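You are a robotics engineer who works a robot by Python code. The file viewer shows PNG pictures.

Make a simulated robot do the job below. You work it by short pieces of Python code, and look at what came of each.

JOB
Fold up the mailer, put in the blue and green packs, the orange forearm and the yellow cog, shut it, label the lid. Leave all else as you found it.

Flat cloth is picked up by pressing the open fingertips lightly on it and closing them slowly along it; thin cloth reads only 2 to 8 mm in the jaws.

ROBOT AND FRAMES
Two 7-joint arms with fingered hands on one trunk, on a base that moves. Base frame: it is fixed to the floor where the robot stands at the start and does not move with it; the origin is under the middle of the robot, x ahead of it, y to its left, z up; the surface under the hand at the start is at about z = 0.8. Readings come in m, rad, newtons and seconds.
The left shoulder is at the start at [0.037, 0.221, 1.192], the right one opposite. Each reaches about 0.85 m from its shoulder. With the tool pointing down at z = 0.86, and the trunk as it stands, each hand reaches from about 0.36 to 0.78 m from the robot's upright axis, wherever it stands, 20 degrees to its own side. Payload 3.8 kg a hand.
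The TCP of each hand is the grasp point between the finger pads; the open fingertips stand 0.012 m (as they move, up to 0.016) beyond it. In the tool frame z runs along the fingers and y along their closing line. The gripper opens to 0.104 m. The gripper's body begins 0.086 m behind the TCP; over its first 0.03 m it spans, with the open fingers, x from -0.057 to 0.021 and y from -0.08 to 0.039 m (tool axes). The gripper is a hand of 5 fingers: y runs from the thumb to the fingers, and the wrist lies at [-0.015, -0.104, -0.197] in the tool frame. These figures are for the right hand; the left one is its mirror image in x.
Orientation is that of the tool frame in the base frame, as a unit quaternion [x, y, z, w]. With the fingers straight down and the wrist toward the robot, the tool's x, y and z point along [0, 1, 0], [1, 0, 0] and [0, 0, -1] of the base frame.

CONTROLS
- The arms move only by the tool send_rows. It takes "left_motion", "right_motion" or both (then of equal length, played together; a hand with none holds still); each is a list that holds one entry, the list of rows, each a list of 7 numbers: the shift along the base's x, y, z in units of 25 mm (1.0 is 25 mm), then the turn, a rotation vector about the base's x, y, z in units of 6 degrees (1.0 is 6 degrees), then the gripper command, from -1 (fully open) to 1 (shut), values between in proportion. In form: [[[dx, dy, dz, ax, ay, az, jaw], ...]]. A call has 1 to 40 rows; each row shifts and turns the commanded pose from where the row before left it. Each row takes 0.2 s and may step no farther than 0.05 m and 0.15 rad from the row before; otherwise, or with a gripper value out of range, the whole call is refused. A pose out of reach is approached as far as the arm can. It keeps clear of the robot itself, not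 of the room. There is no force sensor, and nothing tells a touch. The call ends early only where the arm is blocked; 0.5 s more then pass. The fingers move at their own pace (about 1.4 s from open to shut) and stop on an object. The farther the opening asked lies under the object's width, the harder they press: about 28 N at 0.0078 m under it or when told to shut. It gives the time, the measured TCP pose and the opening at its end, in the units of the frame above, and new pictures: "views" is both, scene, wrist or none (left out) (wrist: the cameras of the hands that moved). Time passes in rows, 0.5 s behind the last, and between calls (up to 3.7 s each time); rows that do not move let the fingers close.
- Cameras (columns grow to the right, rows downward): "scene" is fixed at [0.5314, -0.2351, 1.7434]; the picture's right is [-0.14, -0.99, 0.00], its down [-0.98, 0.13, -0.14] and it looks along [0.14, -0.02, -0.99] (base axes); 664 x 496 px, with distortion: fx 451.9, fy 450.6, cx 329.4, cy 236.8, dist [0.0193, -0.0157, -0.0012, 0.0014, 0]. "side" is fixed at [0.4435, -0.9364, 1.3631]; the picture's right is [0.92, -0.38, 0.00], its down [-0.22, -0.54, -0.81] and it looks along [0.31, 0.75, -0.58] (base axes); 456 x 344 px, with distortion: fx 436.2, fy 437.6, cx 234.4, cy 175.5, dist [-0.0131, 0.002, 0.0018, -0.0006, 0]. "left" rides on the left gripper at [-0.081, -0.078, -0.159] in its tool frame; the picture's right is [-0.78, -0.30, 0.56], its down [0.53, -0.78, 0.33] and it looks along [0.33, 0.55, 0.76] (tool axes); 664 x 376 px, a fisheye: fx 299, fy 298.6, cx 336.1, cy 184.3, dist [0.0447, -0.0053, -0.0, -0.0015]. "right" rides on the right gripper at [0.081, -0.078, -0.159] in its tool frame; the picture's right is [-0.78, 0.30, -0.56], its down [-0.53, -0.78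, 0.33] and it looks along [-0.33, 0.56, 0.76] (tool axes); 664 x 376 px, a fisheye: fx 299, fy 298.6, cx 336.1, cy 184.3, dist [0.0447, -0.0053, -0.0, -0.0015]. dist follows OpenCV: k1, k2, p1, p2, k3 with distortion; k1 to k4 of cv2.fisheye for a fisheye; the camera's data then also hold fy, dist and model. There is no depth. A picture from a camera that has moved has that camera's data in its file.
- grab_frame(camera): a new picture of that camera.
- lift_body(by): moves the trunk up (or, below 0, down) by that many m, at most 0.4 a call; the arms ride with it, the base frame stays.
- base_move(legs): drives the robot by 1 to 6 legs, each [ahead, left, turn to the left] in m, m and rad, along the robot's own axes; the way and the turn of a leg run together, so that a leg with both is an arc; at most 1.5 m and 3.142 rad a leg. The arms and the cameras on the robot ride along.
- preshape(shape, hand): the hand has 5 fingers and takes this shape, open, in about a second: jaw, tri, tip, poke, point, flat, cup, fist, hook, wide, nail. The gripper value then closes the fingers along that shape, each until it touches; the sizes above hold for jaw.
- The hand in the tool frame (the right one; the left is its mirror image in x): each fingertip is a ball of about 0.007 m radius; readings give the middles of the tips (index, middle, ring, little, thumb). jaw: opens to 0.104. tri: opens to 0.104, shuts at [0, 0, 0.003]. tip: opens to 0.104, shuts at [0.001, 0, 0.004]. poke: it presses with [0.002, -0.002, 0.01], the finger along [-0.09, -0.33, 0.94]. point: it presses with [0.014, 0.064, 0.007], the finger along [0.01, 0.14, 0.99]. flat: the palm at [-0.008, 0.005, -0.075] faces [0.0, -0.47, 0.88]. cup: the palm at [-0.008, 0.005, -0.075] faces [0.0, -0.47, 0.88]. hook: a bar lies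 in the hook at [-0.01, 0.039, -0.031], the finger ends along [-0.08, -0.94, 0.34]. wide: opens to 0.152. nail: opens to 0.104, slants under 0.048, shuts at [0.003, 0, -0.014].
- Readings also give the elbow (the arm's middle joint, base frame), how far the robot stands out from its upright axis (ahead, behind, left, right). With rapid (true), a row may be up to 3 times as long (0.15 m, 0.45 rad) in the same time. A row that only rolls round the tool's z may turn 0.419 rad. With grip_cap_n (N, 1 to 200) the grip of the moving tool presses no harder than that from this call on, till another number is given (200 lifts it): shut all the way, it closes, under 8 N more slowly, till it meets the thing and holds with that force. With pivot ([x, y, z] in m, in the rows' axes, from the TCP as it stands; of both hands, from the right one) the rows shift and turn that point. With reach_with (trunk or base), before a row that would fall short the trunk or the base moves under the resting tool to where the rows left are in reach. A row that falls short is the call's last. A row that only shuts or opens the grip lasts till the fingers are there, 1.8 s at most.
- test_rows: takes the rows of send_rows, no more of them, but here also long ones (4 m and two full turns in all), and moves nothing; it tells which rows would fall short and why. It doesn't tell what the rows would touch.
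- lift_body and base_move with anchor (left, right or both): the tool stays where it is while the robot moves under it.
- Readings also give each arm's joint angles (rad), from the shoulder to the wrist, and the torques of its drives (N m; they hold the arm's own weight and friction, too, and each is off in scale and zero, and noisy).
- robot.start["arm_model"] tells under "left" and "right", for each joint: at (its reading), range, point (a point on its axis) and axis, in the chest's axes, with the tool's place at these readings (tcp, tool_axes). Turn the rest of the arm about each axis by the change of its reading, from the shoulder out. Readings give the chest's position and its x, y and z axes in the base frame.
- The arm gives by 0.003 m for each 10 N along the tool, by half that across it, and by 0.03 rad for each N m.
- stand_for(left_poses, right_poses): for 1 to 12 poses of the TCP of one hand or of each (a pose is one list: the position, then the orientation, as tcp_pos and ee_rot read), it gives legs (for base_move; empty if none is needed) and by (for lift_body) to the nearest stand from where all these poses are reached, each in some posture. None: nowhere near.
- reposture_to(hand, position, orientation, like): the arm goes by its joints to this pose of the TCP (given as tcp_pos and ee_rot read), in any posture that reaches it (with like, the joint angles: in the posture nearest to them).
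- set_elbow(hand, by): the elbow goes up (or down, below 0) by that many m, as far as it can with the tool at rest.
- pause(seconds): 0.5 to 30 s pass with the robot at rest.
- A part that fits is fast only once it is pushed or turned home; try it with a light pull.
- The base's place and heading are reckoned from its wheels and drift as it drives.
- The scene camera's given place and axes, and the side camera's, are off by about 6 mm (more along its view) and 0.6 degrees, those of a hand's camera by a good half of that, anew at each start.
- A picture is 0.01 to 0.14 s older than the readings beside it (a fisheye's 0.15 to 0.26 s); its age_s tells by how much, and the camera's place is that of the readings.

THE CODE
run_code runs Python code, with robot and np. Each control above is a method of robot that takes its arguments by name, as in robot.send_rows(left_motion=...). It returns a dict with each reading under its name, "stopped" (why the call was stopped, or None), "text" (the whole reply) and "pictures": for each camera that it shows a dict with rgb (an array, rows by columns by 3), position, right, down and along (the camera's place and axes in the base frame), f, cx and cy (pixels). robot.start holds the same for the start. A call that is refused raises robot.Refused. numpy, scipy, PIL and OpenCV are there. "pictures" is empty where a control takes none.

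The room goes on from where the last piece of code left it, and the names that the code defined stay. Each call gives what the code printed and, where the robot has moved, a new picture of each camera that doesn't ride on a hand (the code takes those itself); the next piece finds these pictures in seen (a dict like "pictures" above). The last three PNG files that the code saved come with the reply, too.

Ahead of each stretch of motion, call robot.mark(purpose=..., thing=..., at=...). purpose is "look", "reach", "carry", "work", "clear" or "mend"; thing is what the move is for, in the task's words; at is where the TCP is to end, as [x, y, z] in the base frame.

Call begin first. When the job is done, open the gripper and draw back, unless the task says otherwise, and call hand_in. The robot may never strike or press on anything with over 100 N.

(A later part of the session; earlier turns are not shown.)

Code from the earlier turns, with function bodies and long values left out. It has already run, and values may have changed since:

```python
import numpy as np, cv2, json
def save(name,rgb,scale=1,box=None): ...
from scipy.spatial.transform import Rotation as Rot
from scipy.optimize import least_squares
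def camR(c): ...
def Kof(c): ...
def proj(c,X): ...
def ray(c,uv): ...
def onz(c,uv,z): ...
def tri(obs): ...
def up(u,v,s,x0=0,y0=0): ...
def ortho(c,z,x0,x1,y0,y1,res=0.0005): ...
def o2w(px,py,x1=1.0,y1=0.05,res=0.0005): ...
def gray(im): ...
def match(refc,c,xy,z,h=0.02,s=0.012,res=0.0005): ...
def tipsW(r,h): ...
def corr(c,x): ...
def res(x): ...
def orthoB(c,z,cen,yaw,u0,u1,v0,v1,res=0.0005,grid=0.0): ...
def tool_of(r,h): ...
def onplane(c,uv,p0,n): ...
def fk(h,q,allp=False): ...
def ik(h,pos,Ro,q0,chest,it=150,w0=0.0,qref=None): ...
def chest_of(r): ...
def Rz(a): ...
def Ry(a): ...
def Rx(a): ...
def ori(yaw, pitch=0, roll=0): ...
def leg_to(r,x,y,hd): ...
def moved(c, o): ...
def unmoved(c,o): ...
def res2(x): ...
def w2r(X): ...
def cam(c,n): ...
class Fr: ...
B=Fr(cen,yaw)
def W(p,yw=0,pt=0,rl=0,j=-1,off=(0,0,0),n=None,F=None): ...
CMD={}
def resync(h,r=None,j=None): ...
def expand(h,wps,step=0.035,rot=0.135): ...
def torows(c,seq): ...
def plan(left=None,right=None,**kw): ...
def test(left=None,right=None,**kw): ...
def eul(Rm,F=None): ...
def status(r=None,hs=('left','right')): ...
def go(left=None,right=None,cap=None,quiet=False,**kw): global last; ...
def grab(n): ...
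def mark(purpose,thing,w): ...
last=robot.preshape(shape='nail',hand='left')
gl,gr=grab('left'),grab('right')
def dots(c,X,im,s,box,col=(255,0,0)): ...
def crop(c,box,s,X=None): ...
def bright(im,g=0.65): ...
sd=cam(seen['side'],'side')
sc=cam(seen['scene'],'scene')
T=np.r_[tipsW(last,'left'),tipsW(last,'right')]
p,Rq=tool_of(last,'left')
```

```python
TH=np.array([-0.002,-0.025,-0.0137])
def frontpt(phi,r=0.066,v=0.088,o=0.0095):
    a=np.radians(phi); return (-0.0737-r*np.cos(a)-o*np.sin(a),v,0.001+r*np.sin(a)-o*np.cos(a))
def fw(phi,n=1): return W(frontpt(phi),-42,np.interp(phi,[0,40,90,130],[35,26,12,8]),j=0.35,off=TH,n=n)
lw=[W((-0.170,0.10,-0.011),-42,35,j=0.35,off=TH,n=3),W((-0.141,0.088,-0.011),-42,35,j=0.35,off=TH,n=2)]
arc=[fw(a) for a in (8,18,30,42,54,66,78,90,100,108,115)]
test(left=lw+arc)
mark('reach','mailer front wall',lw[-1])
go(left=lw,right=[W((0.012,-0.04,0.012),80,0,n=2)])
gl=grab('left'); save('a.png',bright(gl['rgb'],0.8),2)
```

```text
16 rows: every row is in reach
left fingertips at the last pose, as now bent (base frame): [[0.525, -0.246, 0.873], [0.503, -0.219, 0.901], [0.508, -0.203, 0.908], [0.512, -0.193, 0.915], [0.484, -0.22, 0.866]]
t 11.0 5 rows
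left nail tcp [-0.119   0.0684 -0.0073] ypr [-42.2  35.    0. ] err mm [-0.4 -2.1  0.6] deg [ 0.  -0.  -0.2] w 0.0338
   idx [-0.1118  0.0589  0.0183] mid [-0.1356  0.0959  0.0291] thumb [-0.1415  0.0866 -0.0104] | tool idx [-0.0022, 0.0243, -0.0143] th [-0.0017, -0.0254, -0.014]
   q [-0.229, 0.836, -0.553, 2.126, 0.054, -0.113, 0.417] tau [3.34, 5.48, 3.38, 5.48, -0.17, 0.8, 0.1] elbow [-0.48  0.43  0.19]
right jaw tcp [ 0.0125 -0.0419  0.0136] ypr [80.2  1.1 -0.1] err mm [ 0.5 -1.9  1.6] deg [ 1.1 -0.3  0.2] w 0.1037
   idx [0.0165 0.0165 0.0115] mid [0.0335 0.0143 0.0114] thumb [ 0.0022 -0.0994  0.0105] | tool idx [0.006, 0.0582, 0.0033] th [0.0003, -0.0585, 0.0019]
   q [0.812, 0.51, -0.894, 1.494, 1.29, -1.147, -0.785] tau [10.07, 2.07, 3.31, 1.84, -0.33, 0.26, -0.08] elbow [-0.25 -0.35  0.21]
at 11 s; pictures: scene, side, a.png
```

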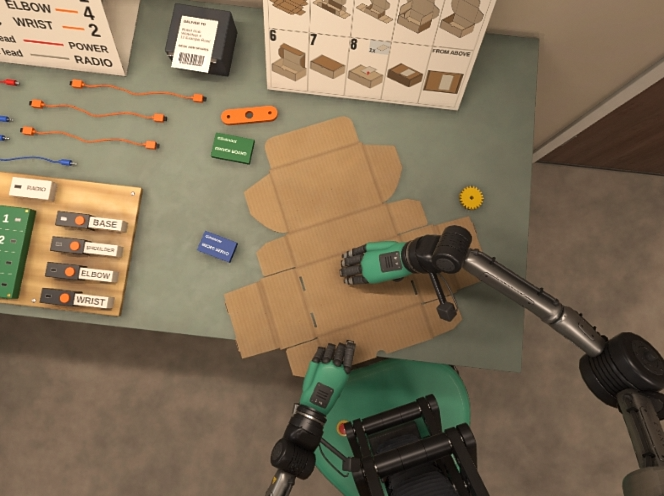

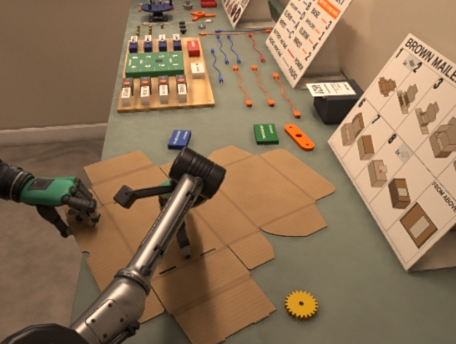

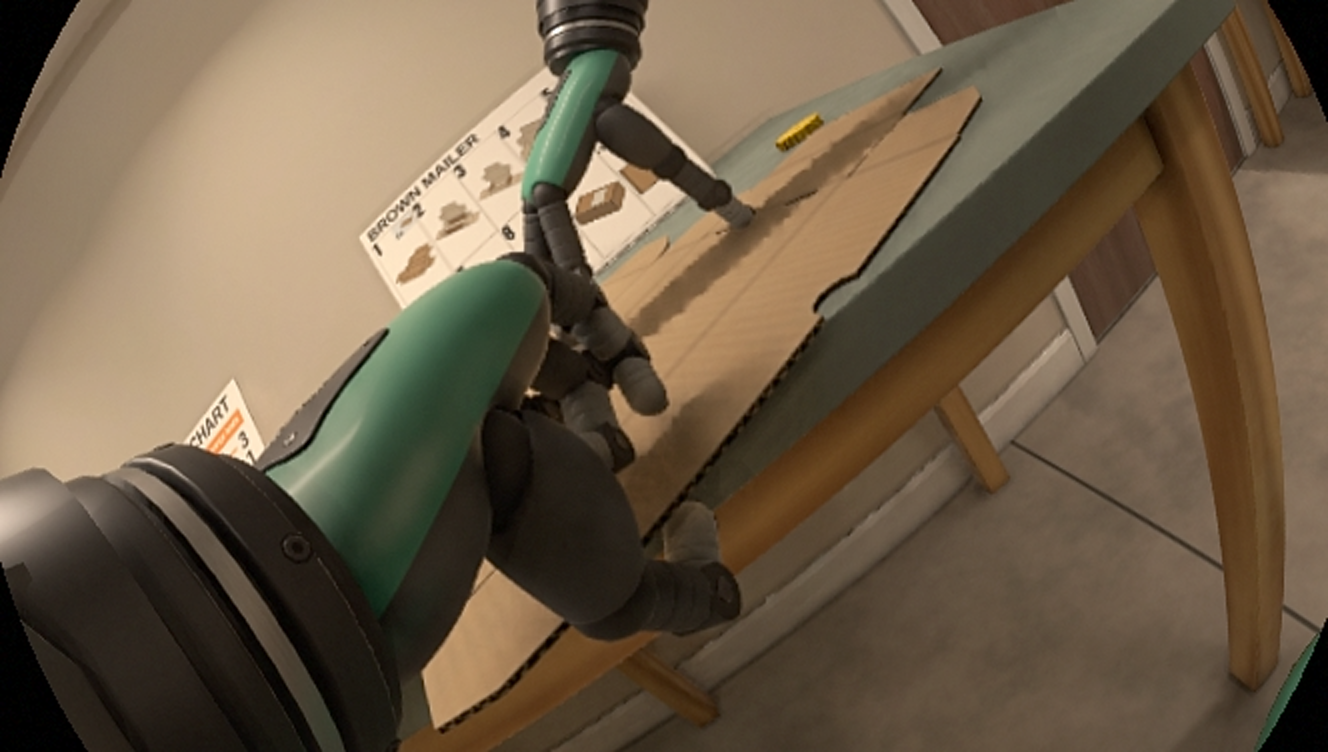

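```python
mark('work','mailer front wall',fw(80))
go(left=arc)
g115=grab('right'); s115=grab('scene')
go(left=[fw(100),fw(88),fw(78)])
gr=grab('right'); gl=grab('left')
save('a.png',bright(g115['rgb'],0.8),2); save('b.png',bright(gr['rgb'],0.8),2); save('c.png',bright(gl['rgb'],0.8),2)
```

```text
t 13.7 11 rows
left nail tcp [-0.0344  0.0694  0.0567] ypr [-41.8   9.3   0.1] err mm [-1.3 -2.   1.3] deg [0.2 0.1 0.2] w 0.0338
   idx [-0.0197  0.0533  0.0747] mid [-0.0372  0.0841  0.1028] thumb [-0.0551  0.0859  0.0688] | tool idx [-0.0022, 0.0243, -0.0143] th [-0.0015, -0.0241, -0.0162]
   q [0.511, 0.82, -0.796, 2.1, 0.696, -0.927, 0.239] tau [11.55, 4.16, 6.66, 2.69, -0.82, 0.81, 0.08] elbow [-0.34  0.42  0.2 ]
t 14.8 3 rows
left nail tcp [-0.0753  0.0695  0.0574] ypr [-41.8  15.2   0.1] err mm [-0.6 -1.5  0.4] deg [0.2 0.1 0.2] w 0.0328
   idx [-0.0621  0.0546  0.0776] mid [-0.0816  0.0873  0.102 ] thumb [-0.0958  0.0864  0.0652] | tool idx [-0.0022, 0.0243, -0.0143] th [-0.001, -0.0236, -0.0145]
   q [0.321, 0.927, -0.747, 2.26, 0.539, -0.787, 0.346] tau [8.85, 4.95, 5.39, 3.31, -0.4, 0.68, 0.04] elbow [-0.38  0.44  0.21]
at 15 s; pictures: scene, side, a.png, b.png, c.png
```

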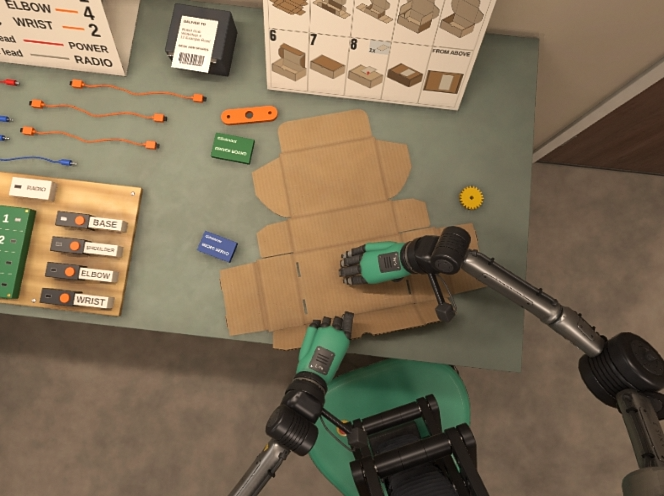

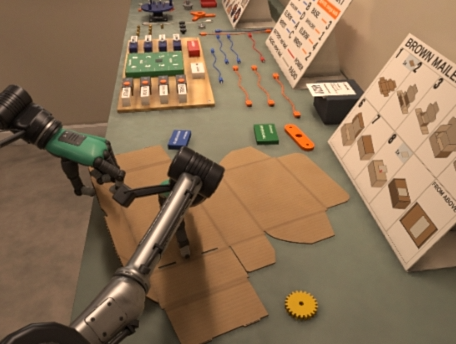

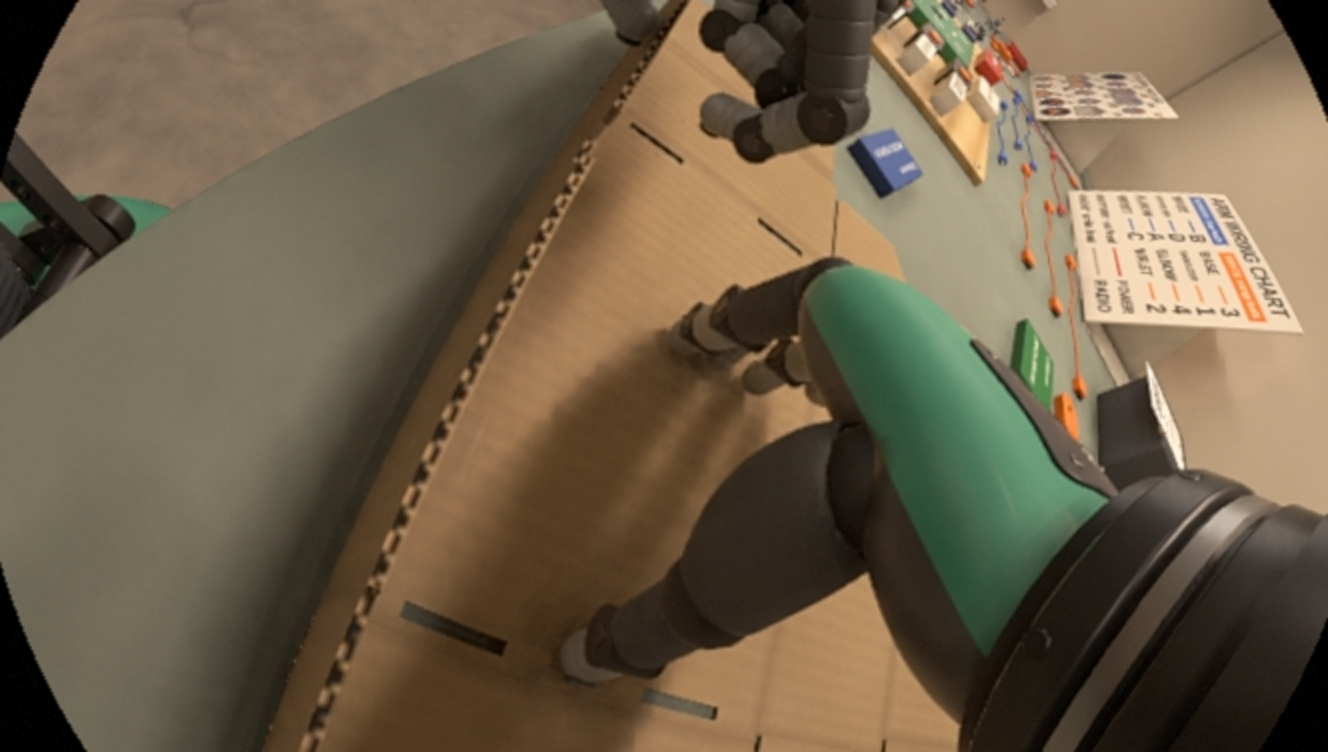

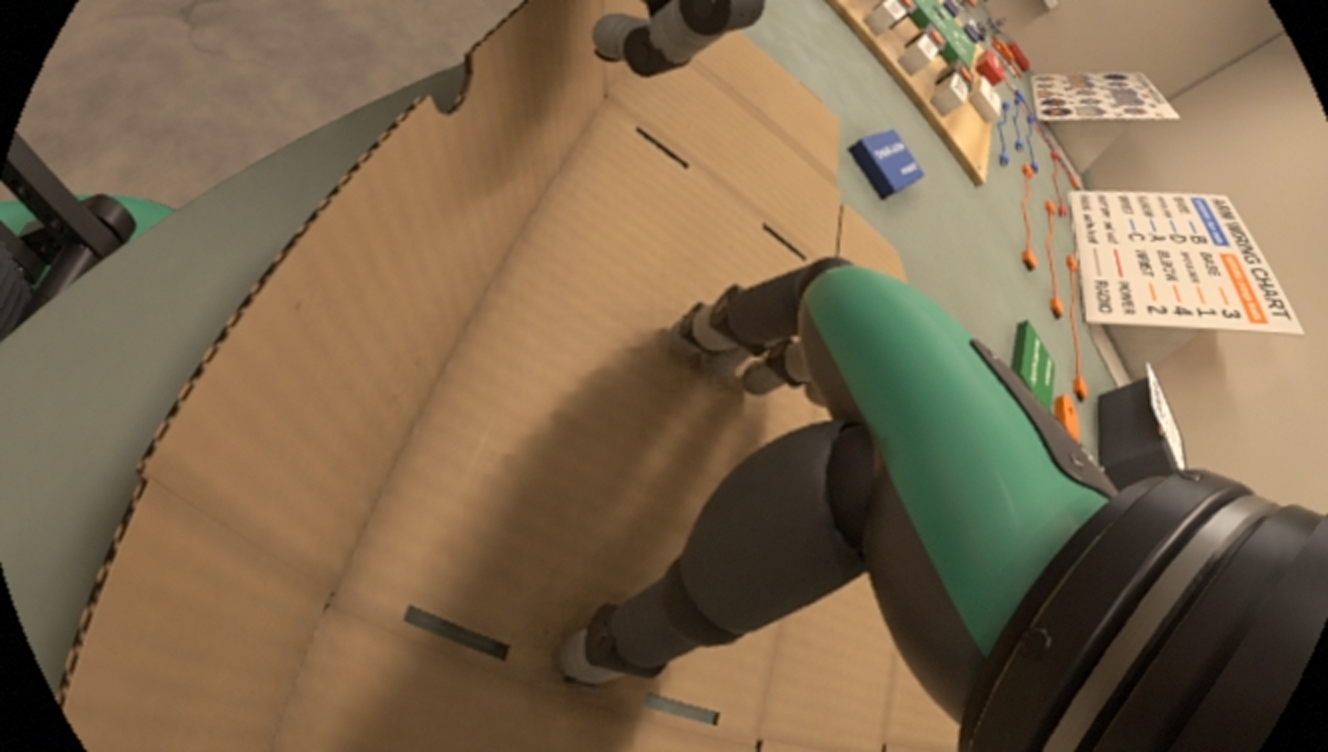

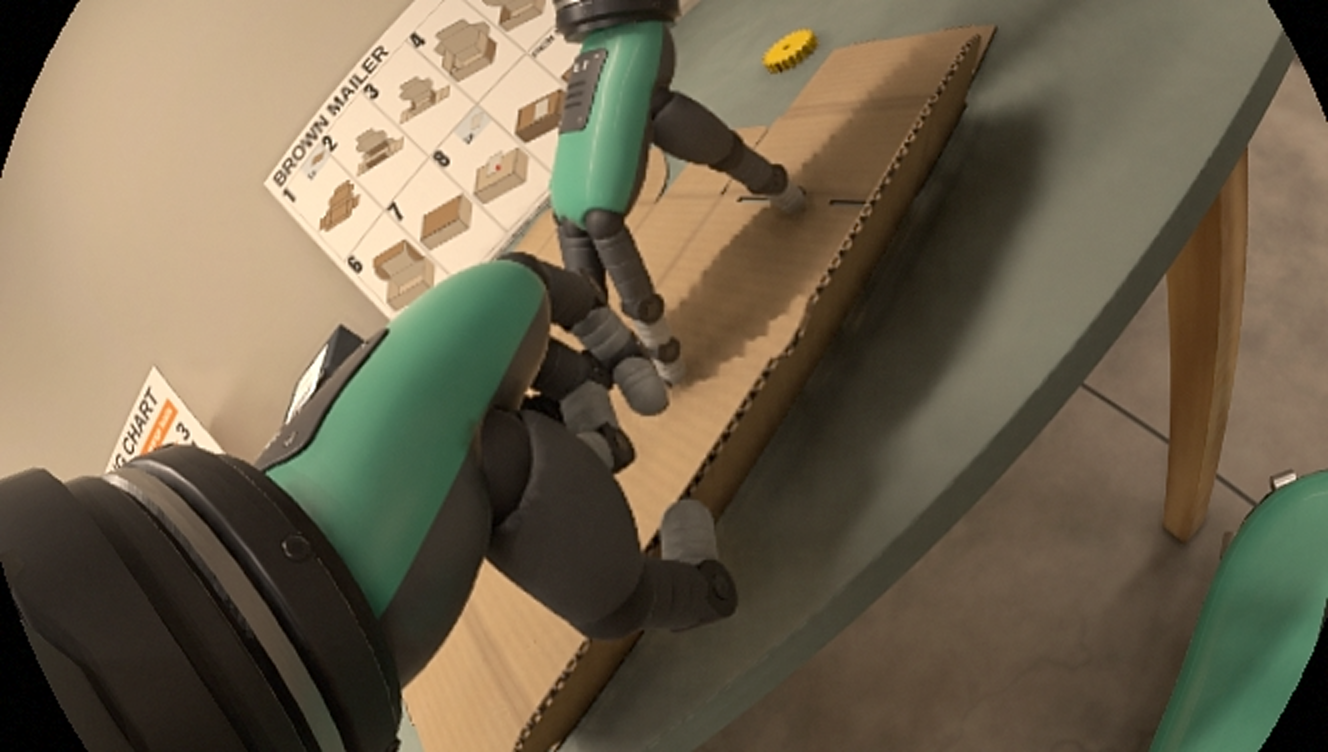

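```python
TK=0.0024
UF=0.0737; VS=0.1165; VE=0.1125; VD=0.1045; UL=0.148; UT=0.293
def mir(P): return [(u,-v) for u,v in P]
def miu(P): return [(-u,v) for u,v in P]
ear=[(0.0775,VE),(0.0775,0.178),(0.081,0.182),(0.131,0.182),(0.1435,0.157),(0.147,VE)]
dust=[(0.1525,VD),(0.154,0.115),(0.160,0.128),(0.178,0.148),(0.212,0.170),(0.2645,0.170),(0.286,VD)]
inner=[(0.071,0.199),(0.068,0.2705),(0.052,0.2705),(0.052,0.2735),(0.027,0.2735),(0.027,0.2705),(-0.027,0.2705),(-0.027,0.2735),(-0.052,0.2735),(-0.052,0.2705),(-0.068,0.2705),(-0.071,0.199)]
outer=[(0.0755,VS),(0.0755,0.191),(-0.0755,0.191),(-0.0755,VS)]
strip=[(0.0715,0.191),(0.071,0.199),(-0.071,0.199),(-0.0715,0.191)]
# name: (parent, hinge point, axis, polygon)
PAN={'base':(None,None,None,[(UF,VS),(UF,-VS),(-UF,-VS),(-UF,VS)]),
'front':('base',(-UF,0),(0,1),[(-UF,VE),(-0.149,VE),(-0.149,0.01),(-0.138,0),(-0.149,-0.01),(-0.149,-VE),(-UF,-VE)]),
'back':('base',(UF,0),(0,-1),[(UF,VE),(UL,VE),(UL,-VE),(UF,-VE)]),
'lid':('back',(UL,0),(0,-1),[(UL,VD),(UT,VD),(UT,-VD),(UL,-VD)]),
'tuck':('lid',(UT,0),(0,-1),[(UT,0.1),(0.343,0.1),(0.357,0.094),(0.363,0.08),(0.363,-0.08),(0.357,-0.094),(0.343,-0.1),(UT,-0.1)])}
for s,sg,f in (('L',1,lambda P:P),('R',-1,mir)):
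    PAN['ef'+s]=('front',(0,sg*VE),(sg,0),f(miu(ear))); PAN['eb'+s]=('back',(0,sg*VE),(sg,0),f(ear))
    PAN['d'+s]=('lid',(0,sg*VD),(sg,0),f(dust))
    PAN['o'+s]=('base',(0,sg*VS),(sg,0),f(outer)); PAN['s'+s]=('o'+s,(0,sg*0.191),(sg,0),f(strip)); PAN['i'+s]=('s'+s,(0,sg*0.199),(sg,0),f(inner))
def panT(A):
    T={'base':(Rot.from_euler('xy',[A.get('roll',0),A.get('pitch',0)],degrees=True).as_matrix(),np.array([0,0,TK/2+A.get('h',0)]))}
    for k,(pa,hp,ax,_) in PAN.items():
        if pa is None: continue
        Rp,tp=T[pa]; Ri=Rot.from_rotvec(np.radians(A.get(k,0))*np.array([ax[0],ax[1],0.])).as_matrix(); h=np.array([hp[0],hp[1],0.])
        T[k]=(Rp@Ri,tp+Rp@(h-Ri@h))
    return T
def ppt(A,k,uv,o=0):
    Rm,t=panT(A)[k]; return Rm@np.array([uv[0],uv[1],o])+t
def polys(A,F):
    T=panT(A); return {k:F.w(np.c_[np.array(v[3]),np.zeros(len(v[3]))]@T[k][0].T+T[k][1]) for k,v in PAN.items()}
def overlay(c,A,F,s=2,box=None,only=None,X=None,g=0.8):
    box=box or (0,0,c['rgb'].shape[1],c['rgb'].shape[0]); im=bright(crop(c,box,s),g).copy()
    for k,Pw in polys(A,F).items():
        if only and k not in only: continue
        Q=np.concatenate([np.linspace(Pw[i],Pw[(i+1)%len(Pw)],8) for i in range(len(Pw))])
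        uv=(proj(c,Q)-np.array(box[:2])+0.5)*s-0.5
        cv2.polylines(im,[np.round(uv*4).astype(np.int32)],True,(0,80,255),1,cv2.LINE_AA,2)
    if X is not None: dots(c,X,im,s,box)
    return im
def fit(obs,A,F,free,pose=True):
    def un(x):
        A2=dict(A); A2.update({k:x[3+i] for i,k in enumerate(free)}); return A2,Fr(F.cen+x[:2]*pose,F.yaw+x[2]*pose)
    def f(x):
        A2,F2=un(x); r=[]
        for c,k,uv,px in obs: r+=list(proj(c,F2.w(ppt(A2,k,uv)))[0]-np.array(px))
        return np.r_[r,x[:3]*1e-3]
    s=least_squares(f,np.r_[0,0,0,[A.get(k,0)+0.0 for k in free]],x_scale=np.r_[.001,.001,.01,np.ones(len(free))])
    A2,F2=un(s.x); print('cen',F2.cen,'yaw',round(np.degrees(F2.yaw),2),{k:round(A2[k],1) for k in free},'res',np.round(f(s.x)[:-3],1)); return A2,F2
sc=cam(seen['scene'],'scene')
ob=[(gr,'base',(-0.039,-0.109),up(456,632,2)),(gr,'base',(0.039,-0.109),up(680,709,2)),(gr,'base',(-0.039,0.109),up(662,147,2)),(gr,'base',(0.039,0.109),up(784,242,2)),(gr,'front',(-0.149,-0.01),up(427,97,2)),(gr,'front',(-0.149,-VE),up(141,468,2))]
A,F1=fit(ob,{'front':60},B,['front'])
ob=[(g115,'base',(-0.039,-0.109),up(453,628,2)),(g115,'base',(0.039,-0.109),up(679,704,2)),(g115,'base',(-0.039,0.109),up(657,143,2)),(g115,'base',(0.039,0.109),up(780,237,2)),(g115,'front',(-0.149,-0.01),up(590,143,2)),(g115,'front',(-0.149,-VE),up(365,610,2))]
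A2,F2=fit(ob,{'front':100},B,['front'])
save('a.png',overlay(sc,A,F1,4,(200,90,510,390))); save('b.png',overlay(gl,A,F1,2)); save('c.png',overlay(g115,A2,F2,2))
```

```text
cen [ 0.5703 -0.29  ] yaw 3.05 {'front': np.float64(57.2)} res [ 0.9  0.7  1.2 -0.   0.1  0.6  0.4  0.2  1.2 -3.8 -1.4  0.9]
cen [ 0.5674 -0.2915] yaw 3.92 {'front': np.float64(91.7)} res [-0.6  3.8  0.9  2.  -1.8 -0.6 -0.9 -0.7 -1.2  3.2  1.1 -3.9]
at 15 s; pictures: a.png, b.png, c.png
```

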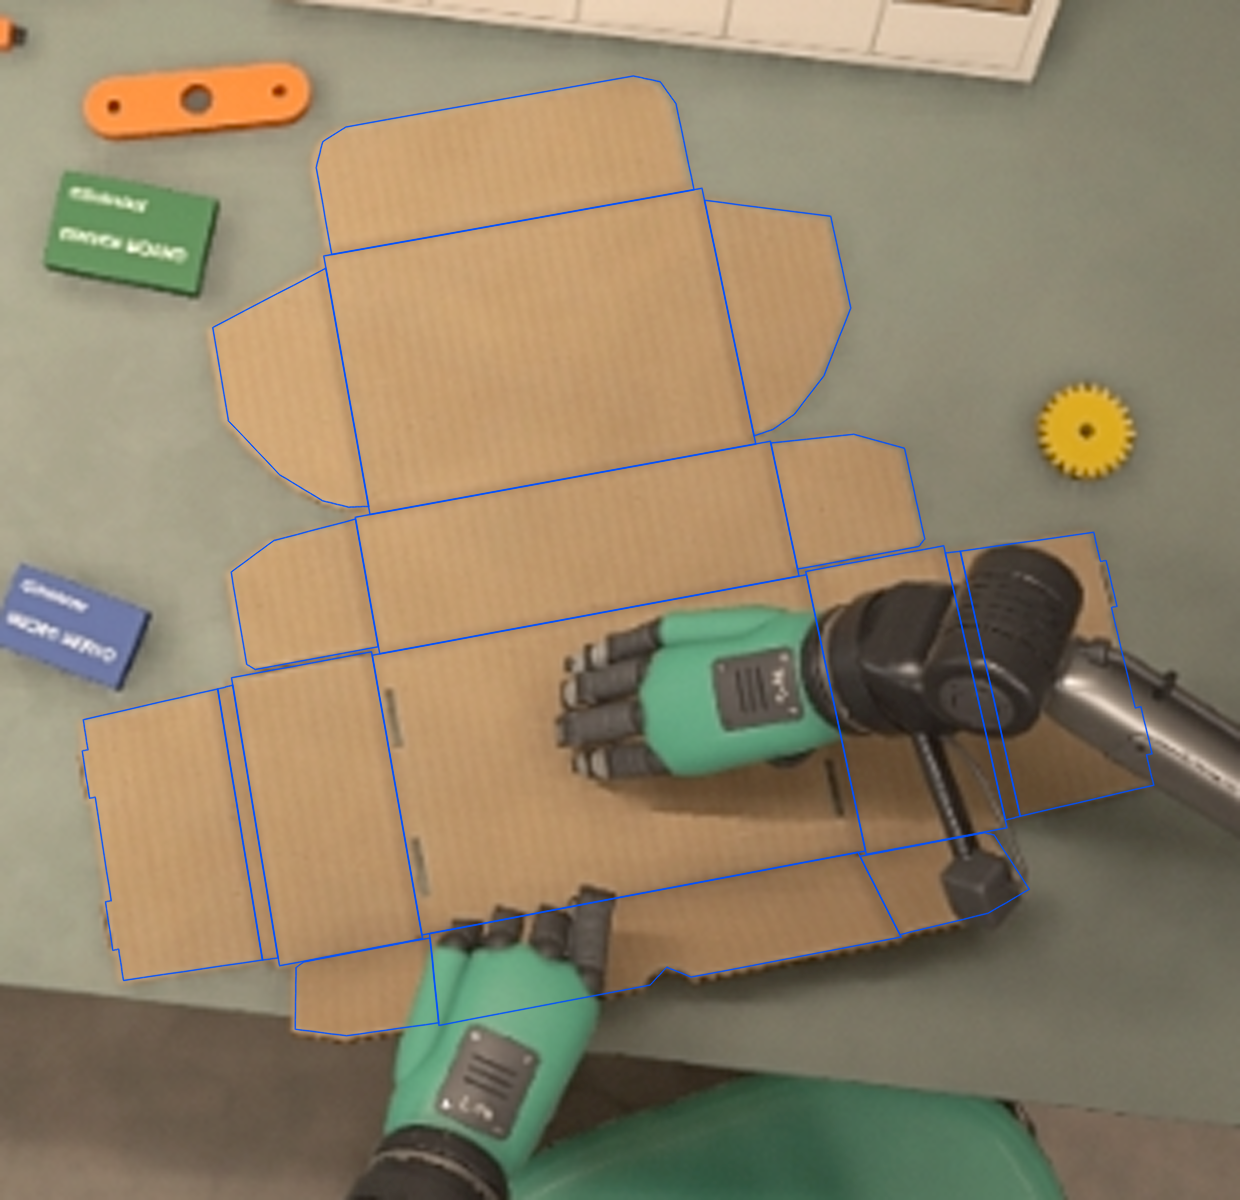

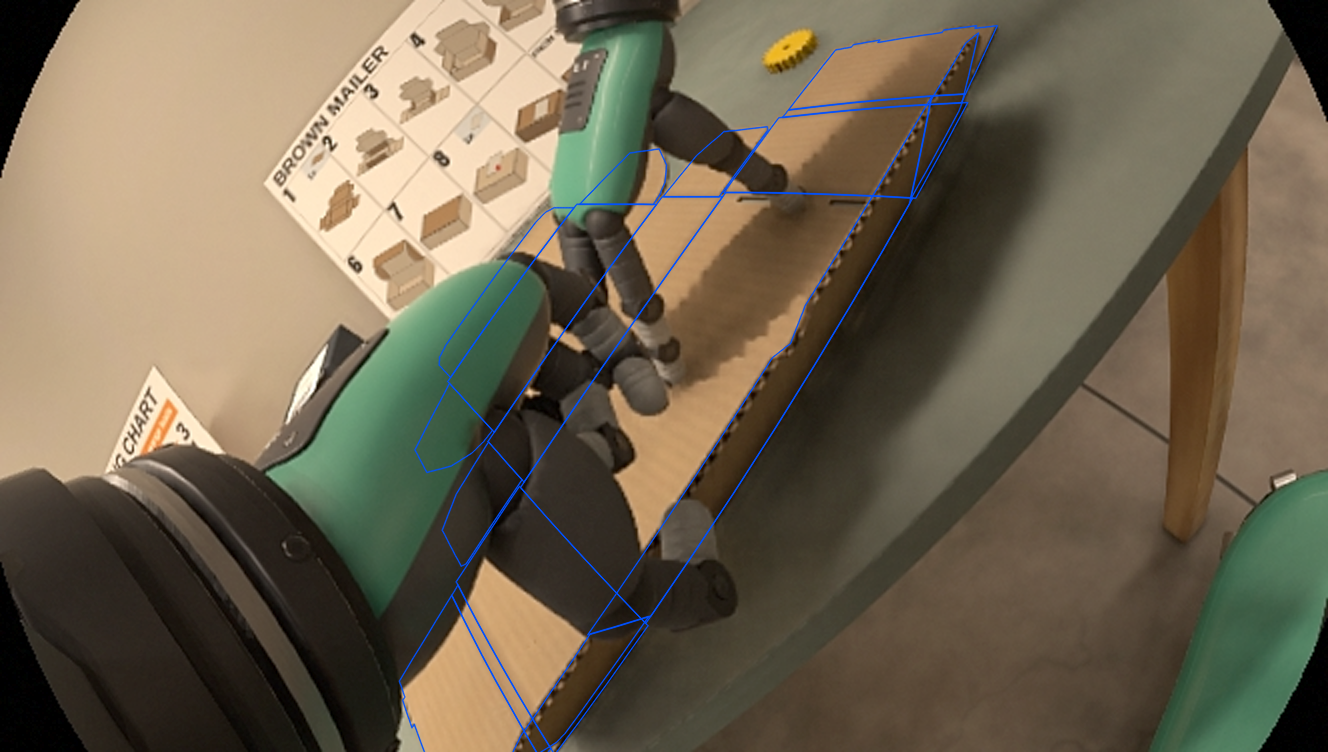

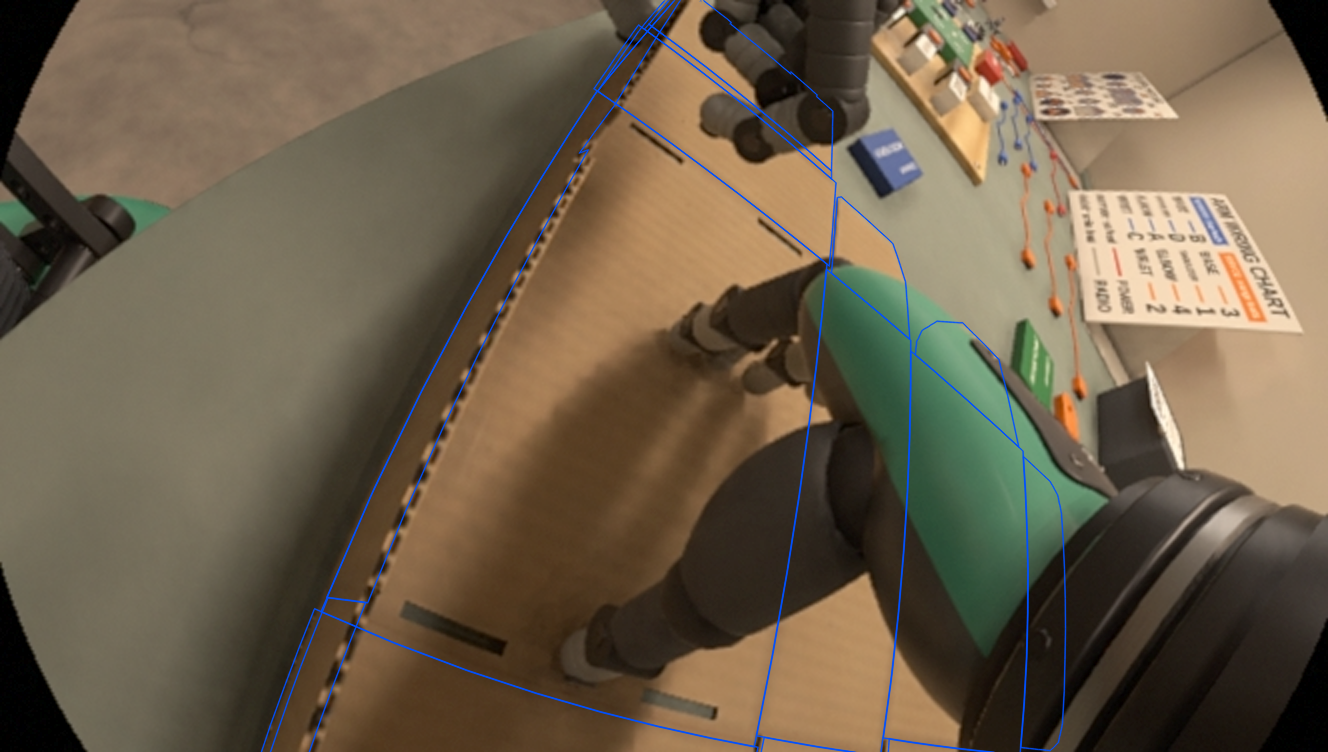

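```python
B_old=B
rhold=W((0.012,-0.04,0.0075),80,-1.5,n=2,F=B_old)
B=F1
def fw(phi,r=0.064,v=0.09,n=1): return W(frontpt(phi,r,v),-48,np.interp(phi,[0,40,90,135],[35,26,12,5]),j=0.35,off=TH,n=n)
mark('work','mailer front wall',fw(72))
go(right=[rhold])
arc=[fw(64,0.075,0.073),fw(72,0.070,0.079),fw(82,0.066,0.085),fw(92),fw(103),fw(114),fw(123),fw(130),fw(135)]
go(left=arc)
g135=grab('right'); s135=grab('scene')
go(left=[fw(120),fw(104),fw(88),fw(74)])
gr=grab('right'); gl=grab('left')
save('a.png',overlay(g135,{'front':135},B)); save('b.png',overlay(gr,{'front':85},B)); save('c.png',overlay(gl,{'front':85},B))
```

```text
t 15.7 2 rows
right jaw tcp [-0.     -0.0424  0.0148] ypr [87.2  0.6 -0.7] err mm [0.3 1.3 7.3] deg [ 2.  -0.8  0.1] w 0.0988
   idx [-0.0031  0.0161  0.012 ] mid [0.0142 0.0162 0.0111] thumb [-0.003  -0.1022  0.0135] | tool idx [0.006, 0.0582, 0.0033] th [0.0, -0.0599, 0.0007]
   q [0.817, 0.503, -0.901, 1.496, 1.272, -1.145, -0.771] tau [6.65, 5.1, 0.92, 0.39, -1.19, -0.56, -0.09] elbow [-0.23 -0.37  0.2 ]
Traceback (most recent call last):
  File "code20", line 9, in <module>
    go(left=arc)
    ~~^^^^^^^^^^
  File "code11", line 58, in go
    last=robot.send_rows(**a)
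Refused: row 1 steps farther than a row can; nothing moved
at 16 s; pictures: scene, side
```

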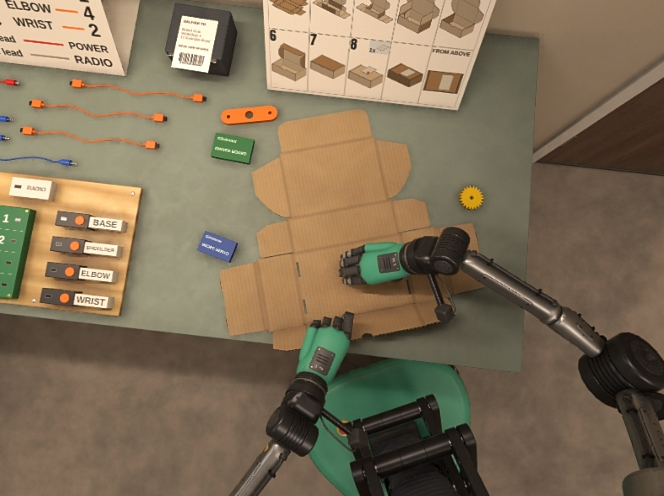

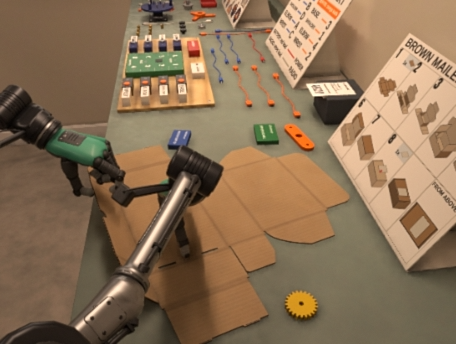

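```python
def expand(h,wps,step=0.035,rot=0.135):
    out=[]; c=CMD[h]
    for w in wps:
        rv=Rot.from_matrix(w['R']@c['R'].T).as_rotvec(); off=w.get('off',np.zeros(3))
        a=c['p']+c['R']@off; b=w['p']+w['R']@off; d=np.linalg.norm(w['p']-c['p']); an=np.linalg.norm(rv)
        n=w.get('n') or max(1,int(np.ceil(max(d/step,an/rot))))
        n=max(n,int(np.ceil(max(d/0.046,an/0.147))))
        for k in range(1,n+1):
            t=k/n; Rm=Rot.from_rotvec(rv*t).as_matrix()@c['R']
            out.append(dict(p=a+(b-a)*t-Rm@off,R=Rm,j=c['j']+(w['j']-c['j'])*t))
        c=w
    return out
def fw(phi,r=0.064,v=0.09,n=1): return W(frontpt(phi,r,v),np.interp(phi,[57,100],[-36,-48]),np.interp(phi,[57,90,135],[15,11,5]),j=0.35,off=TH,n=n)
arc=[fw(64,0.075,0.073),fw(72,0.070,0.079),fw(82,0.066,0.085),fw(92),fw(103),fw(114),fw(123),fw(130),fw(135)]
go(left=arc)
g135=grab('right'); s135=grab('scene')
go(left=[fw(120),fw(104),fw(88),fw(74)])
gr=grab('right'); gl=grab('left')
save('a.png',overlay(g135,{'front':135},B)); save('b.png',overlay(gr,{'front':85},B)); save('c.png',overlay(gl,{'front':85},B))
```

```text
t 18.0 9 rows
left nail tcp [-0.0181  0.0697  0.0428] ypr [-48.1   5.1   0. ] err mm [-1.9 -2.2  1.3] deg [-0.1 -0.1 -0.1] w 0.0342
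   idx [-0.0044  0.0512  0.0592] mid [-0.0169  0.0822  0.0896] thumb [-0.0363  0.0882  0.0554] | tool idx [-0.0022, 0.0243, -0.0143] th [-0.0012, -0.0247, -0.0148]
   q [0.752, 0.759, -0.92, 1.805, 1.087, -0.918, -0.192] tau [13.31, 3.8, 6.92, 2.37, -0.5, 1.09, 0.07] elbow [-0.36  0.36  0.22]
t 19.3 4 rows
left nail tcp [-0.0805  0.0739  0.0536] ypr [-40.7  12.9   0.2] err mm [-2.1  0.3  1.5] deg [ 0.2 -0.1  0. ] w 0.0333
   idx [-0.0664  0.0589  0.073 ] mid [-0.0857  0.0904  0.0989] thumb [-0.1023  0.0902  0.0627] | tool idx [-0.0022, 0.0243, -0.0143] th [-0.0019, -0.0244, -0.0149]
   q [0.482, 0.974, -0.82, 2.14, 0.829, -0.73, 0.12] tau [9.03, 6.09, 6.22, 3.43, -0.16, 0.69, 0.05] elbow [-0.43  0.4   0.23]
at 19 s; pictures: scene, side, a.png, b.png, c.png
```

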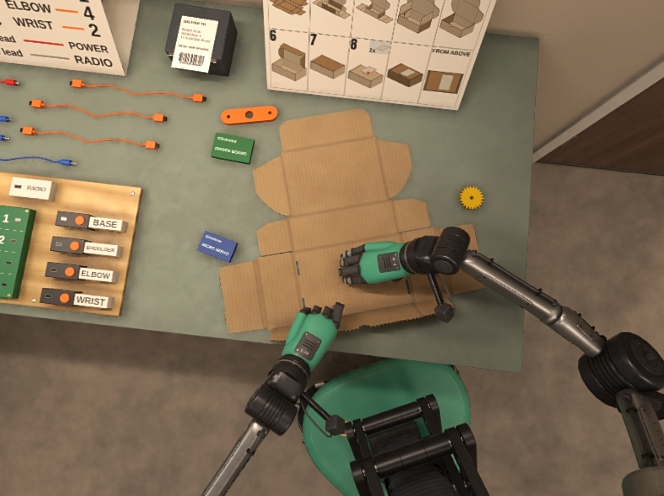

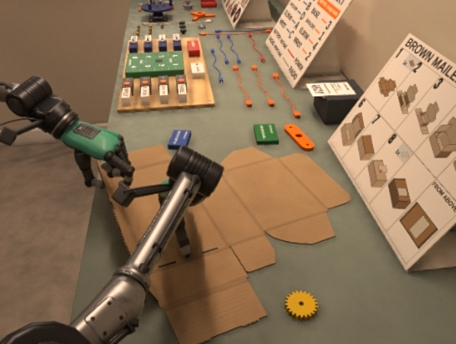

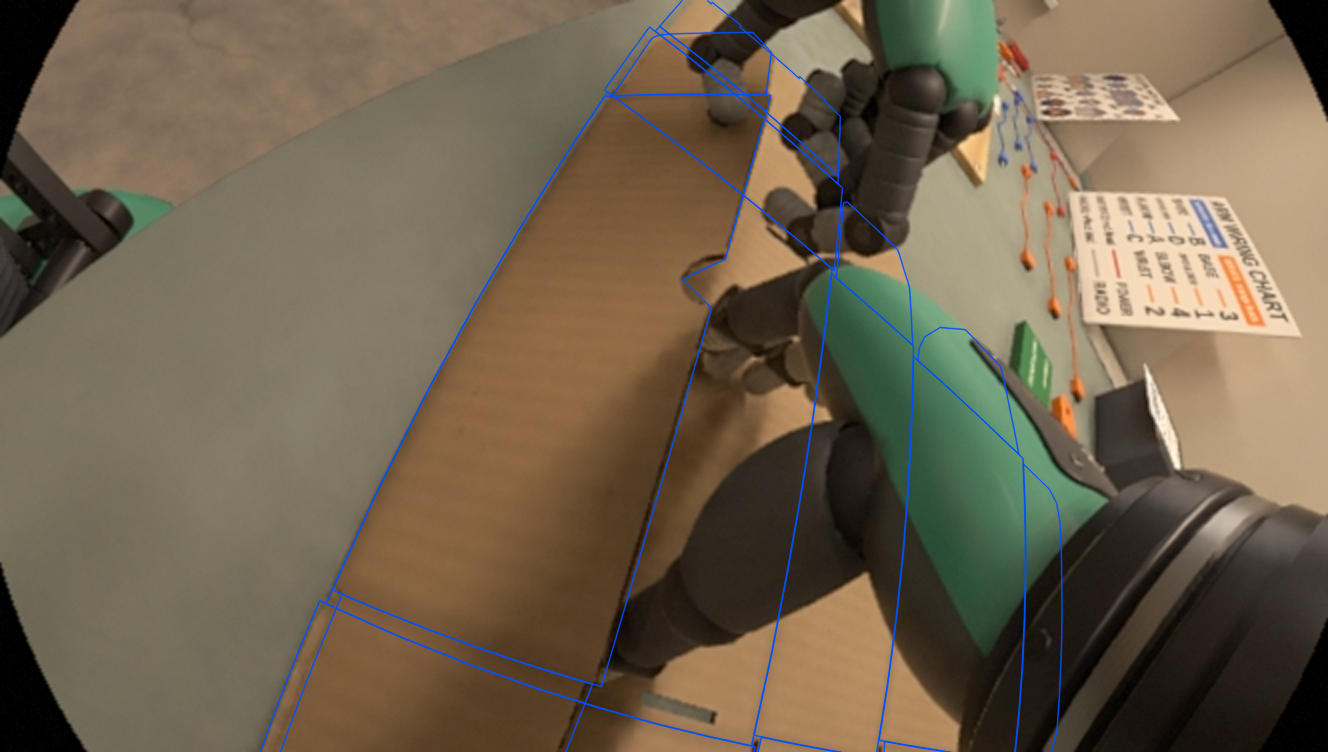

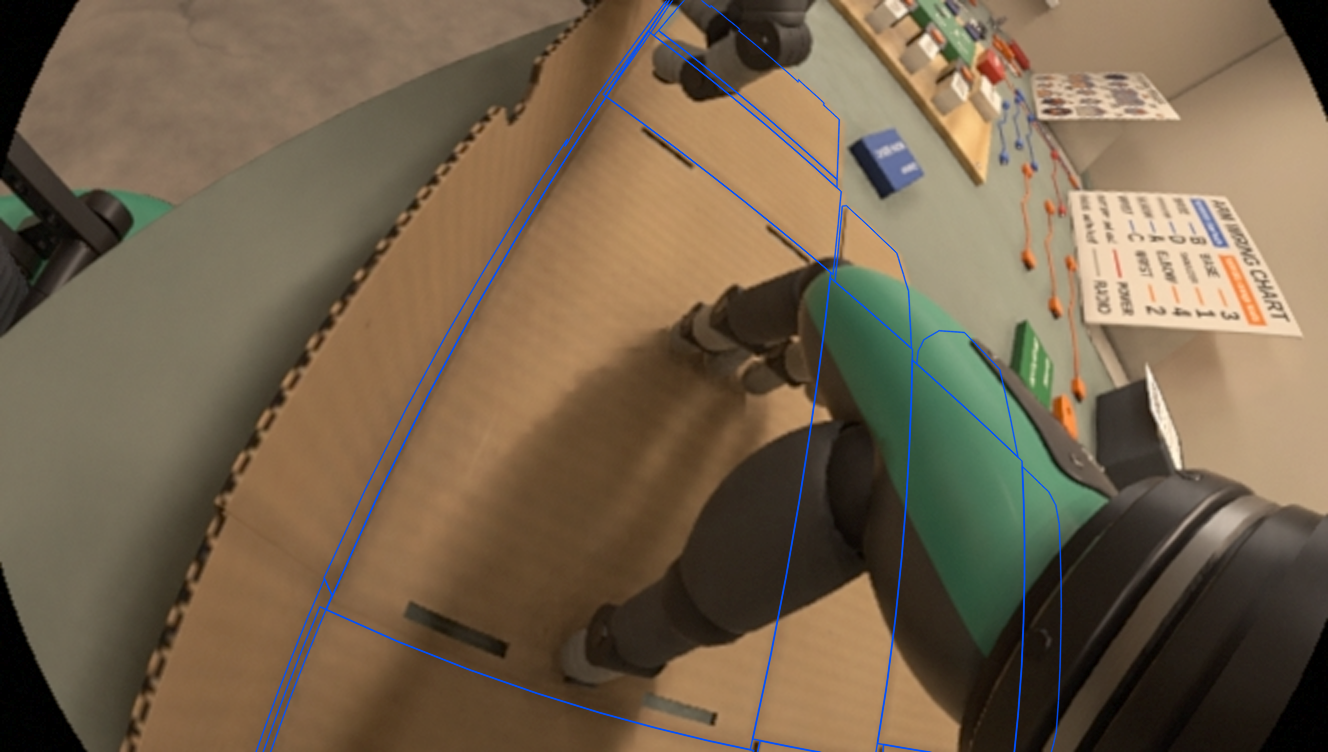

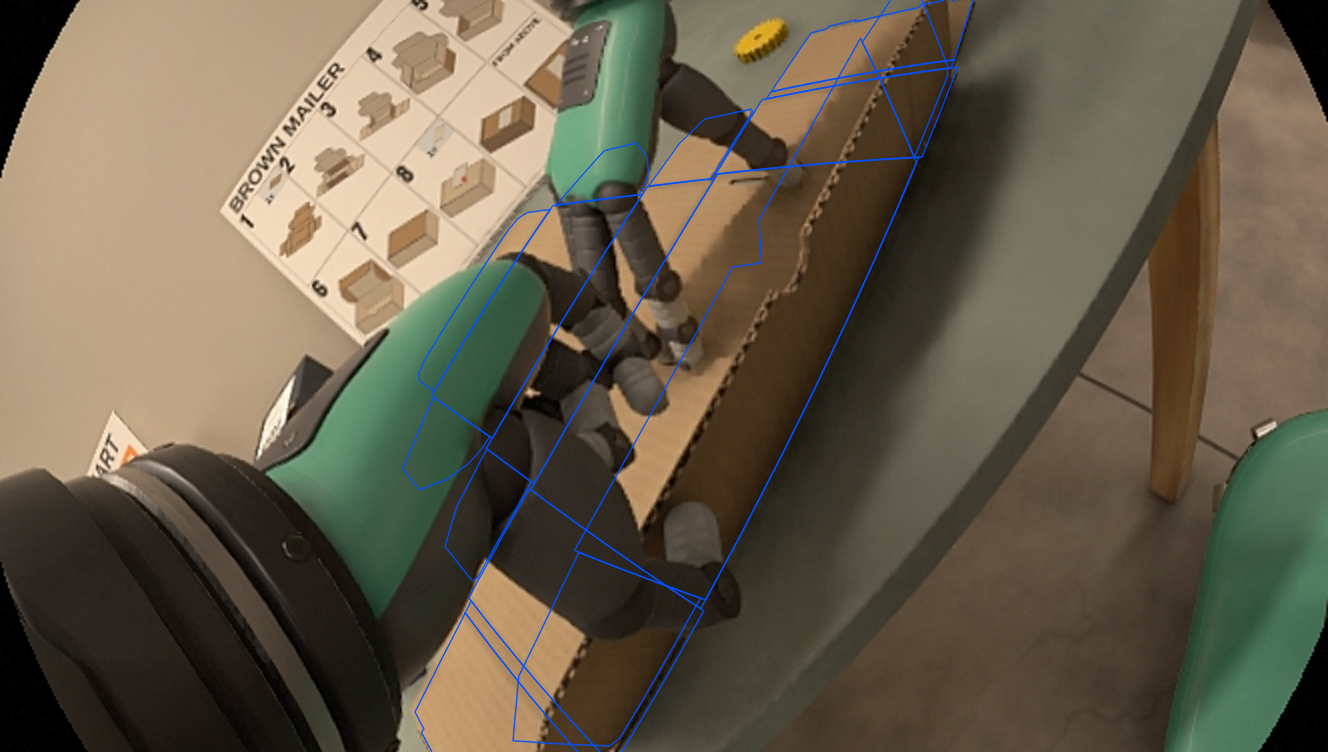

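```python
def fitfront(g,a,b,A0=70):
    ob=[(g,'base',(-0.039,-0.109),up(456,630,2)),(g,'base',(0.039,-0.109),up(680,709,2)),(g,'base',(-0.039,0.109),up(668,148,2)),(g,'base',(0.039,0.109),up(788,243,2)),(g,'front',(-0.149,-0.01),up(*a,2)),(g,'front',(-0.149,-VE),up(*b,2))]
    return fit(ob,{'front':A0},B,['front'])
A,F1=fitfront(gr,(498,110),(222,505))
B=F1
mark('clear','mailer front wall',fw(48))
go(left=[fw(62),fw(50)])
gr=grab('right'); gl=grab('left')
save('b.png',overlay(gr,{'front':60},B)); save('c.png',overlay(gl,{'front':60},B))
```

```text
cen [ 0.5717 -0.2887] yaw 2.49 {'front': np.float64(70.3)} res [ 1.2  0.2  0.1 -0.4 -0.9  1.  -0.6  1.3  1.7 -3.4 -1.   1. ]
t 20.7 2 rows
left nail tcp [-0.0999  0.076   0.0378] ypr [-36.2  15.1  -0.1] err mm [-1.4  0.7  0.6] deg [-0.1  0.  -0.2] w 0.0336
   idx [-0.0852  0.0626  0.0579] mid [-0.1077  0.0932  0.0824] thumb [-0.1231  0.0907  0.0459] | tool idx [-0.0022, 0.0243, -0.0143] th [-0.0019, -0.0244, -0.0149]
   q [0.337, 1.005, -0.778, 2.192, 0.642, -0.651, 0.267] tau [8.54, 5.65, 5.57, 3.41, -0.27, 0.72, 0.09] elbow [-0.46  0.4   0.23]
at 21 s; pictures: scene, side, b.png, c.png
```

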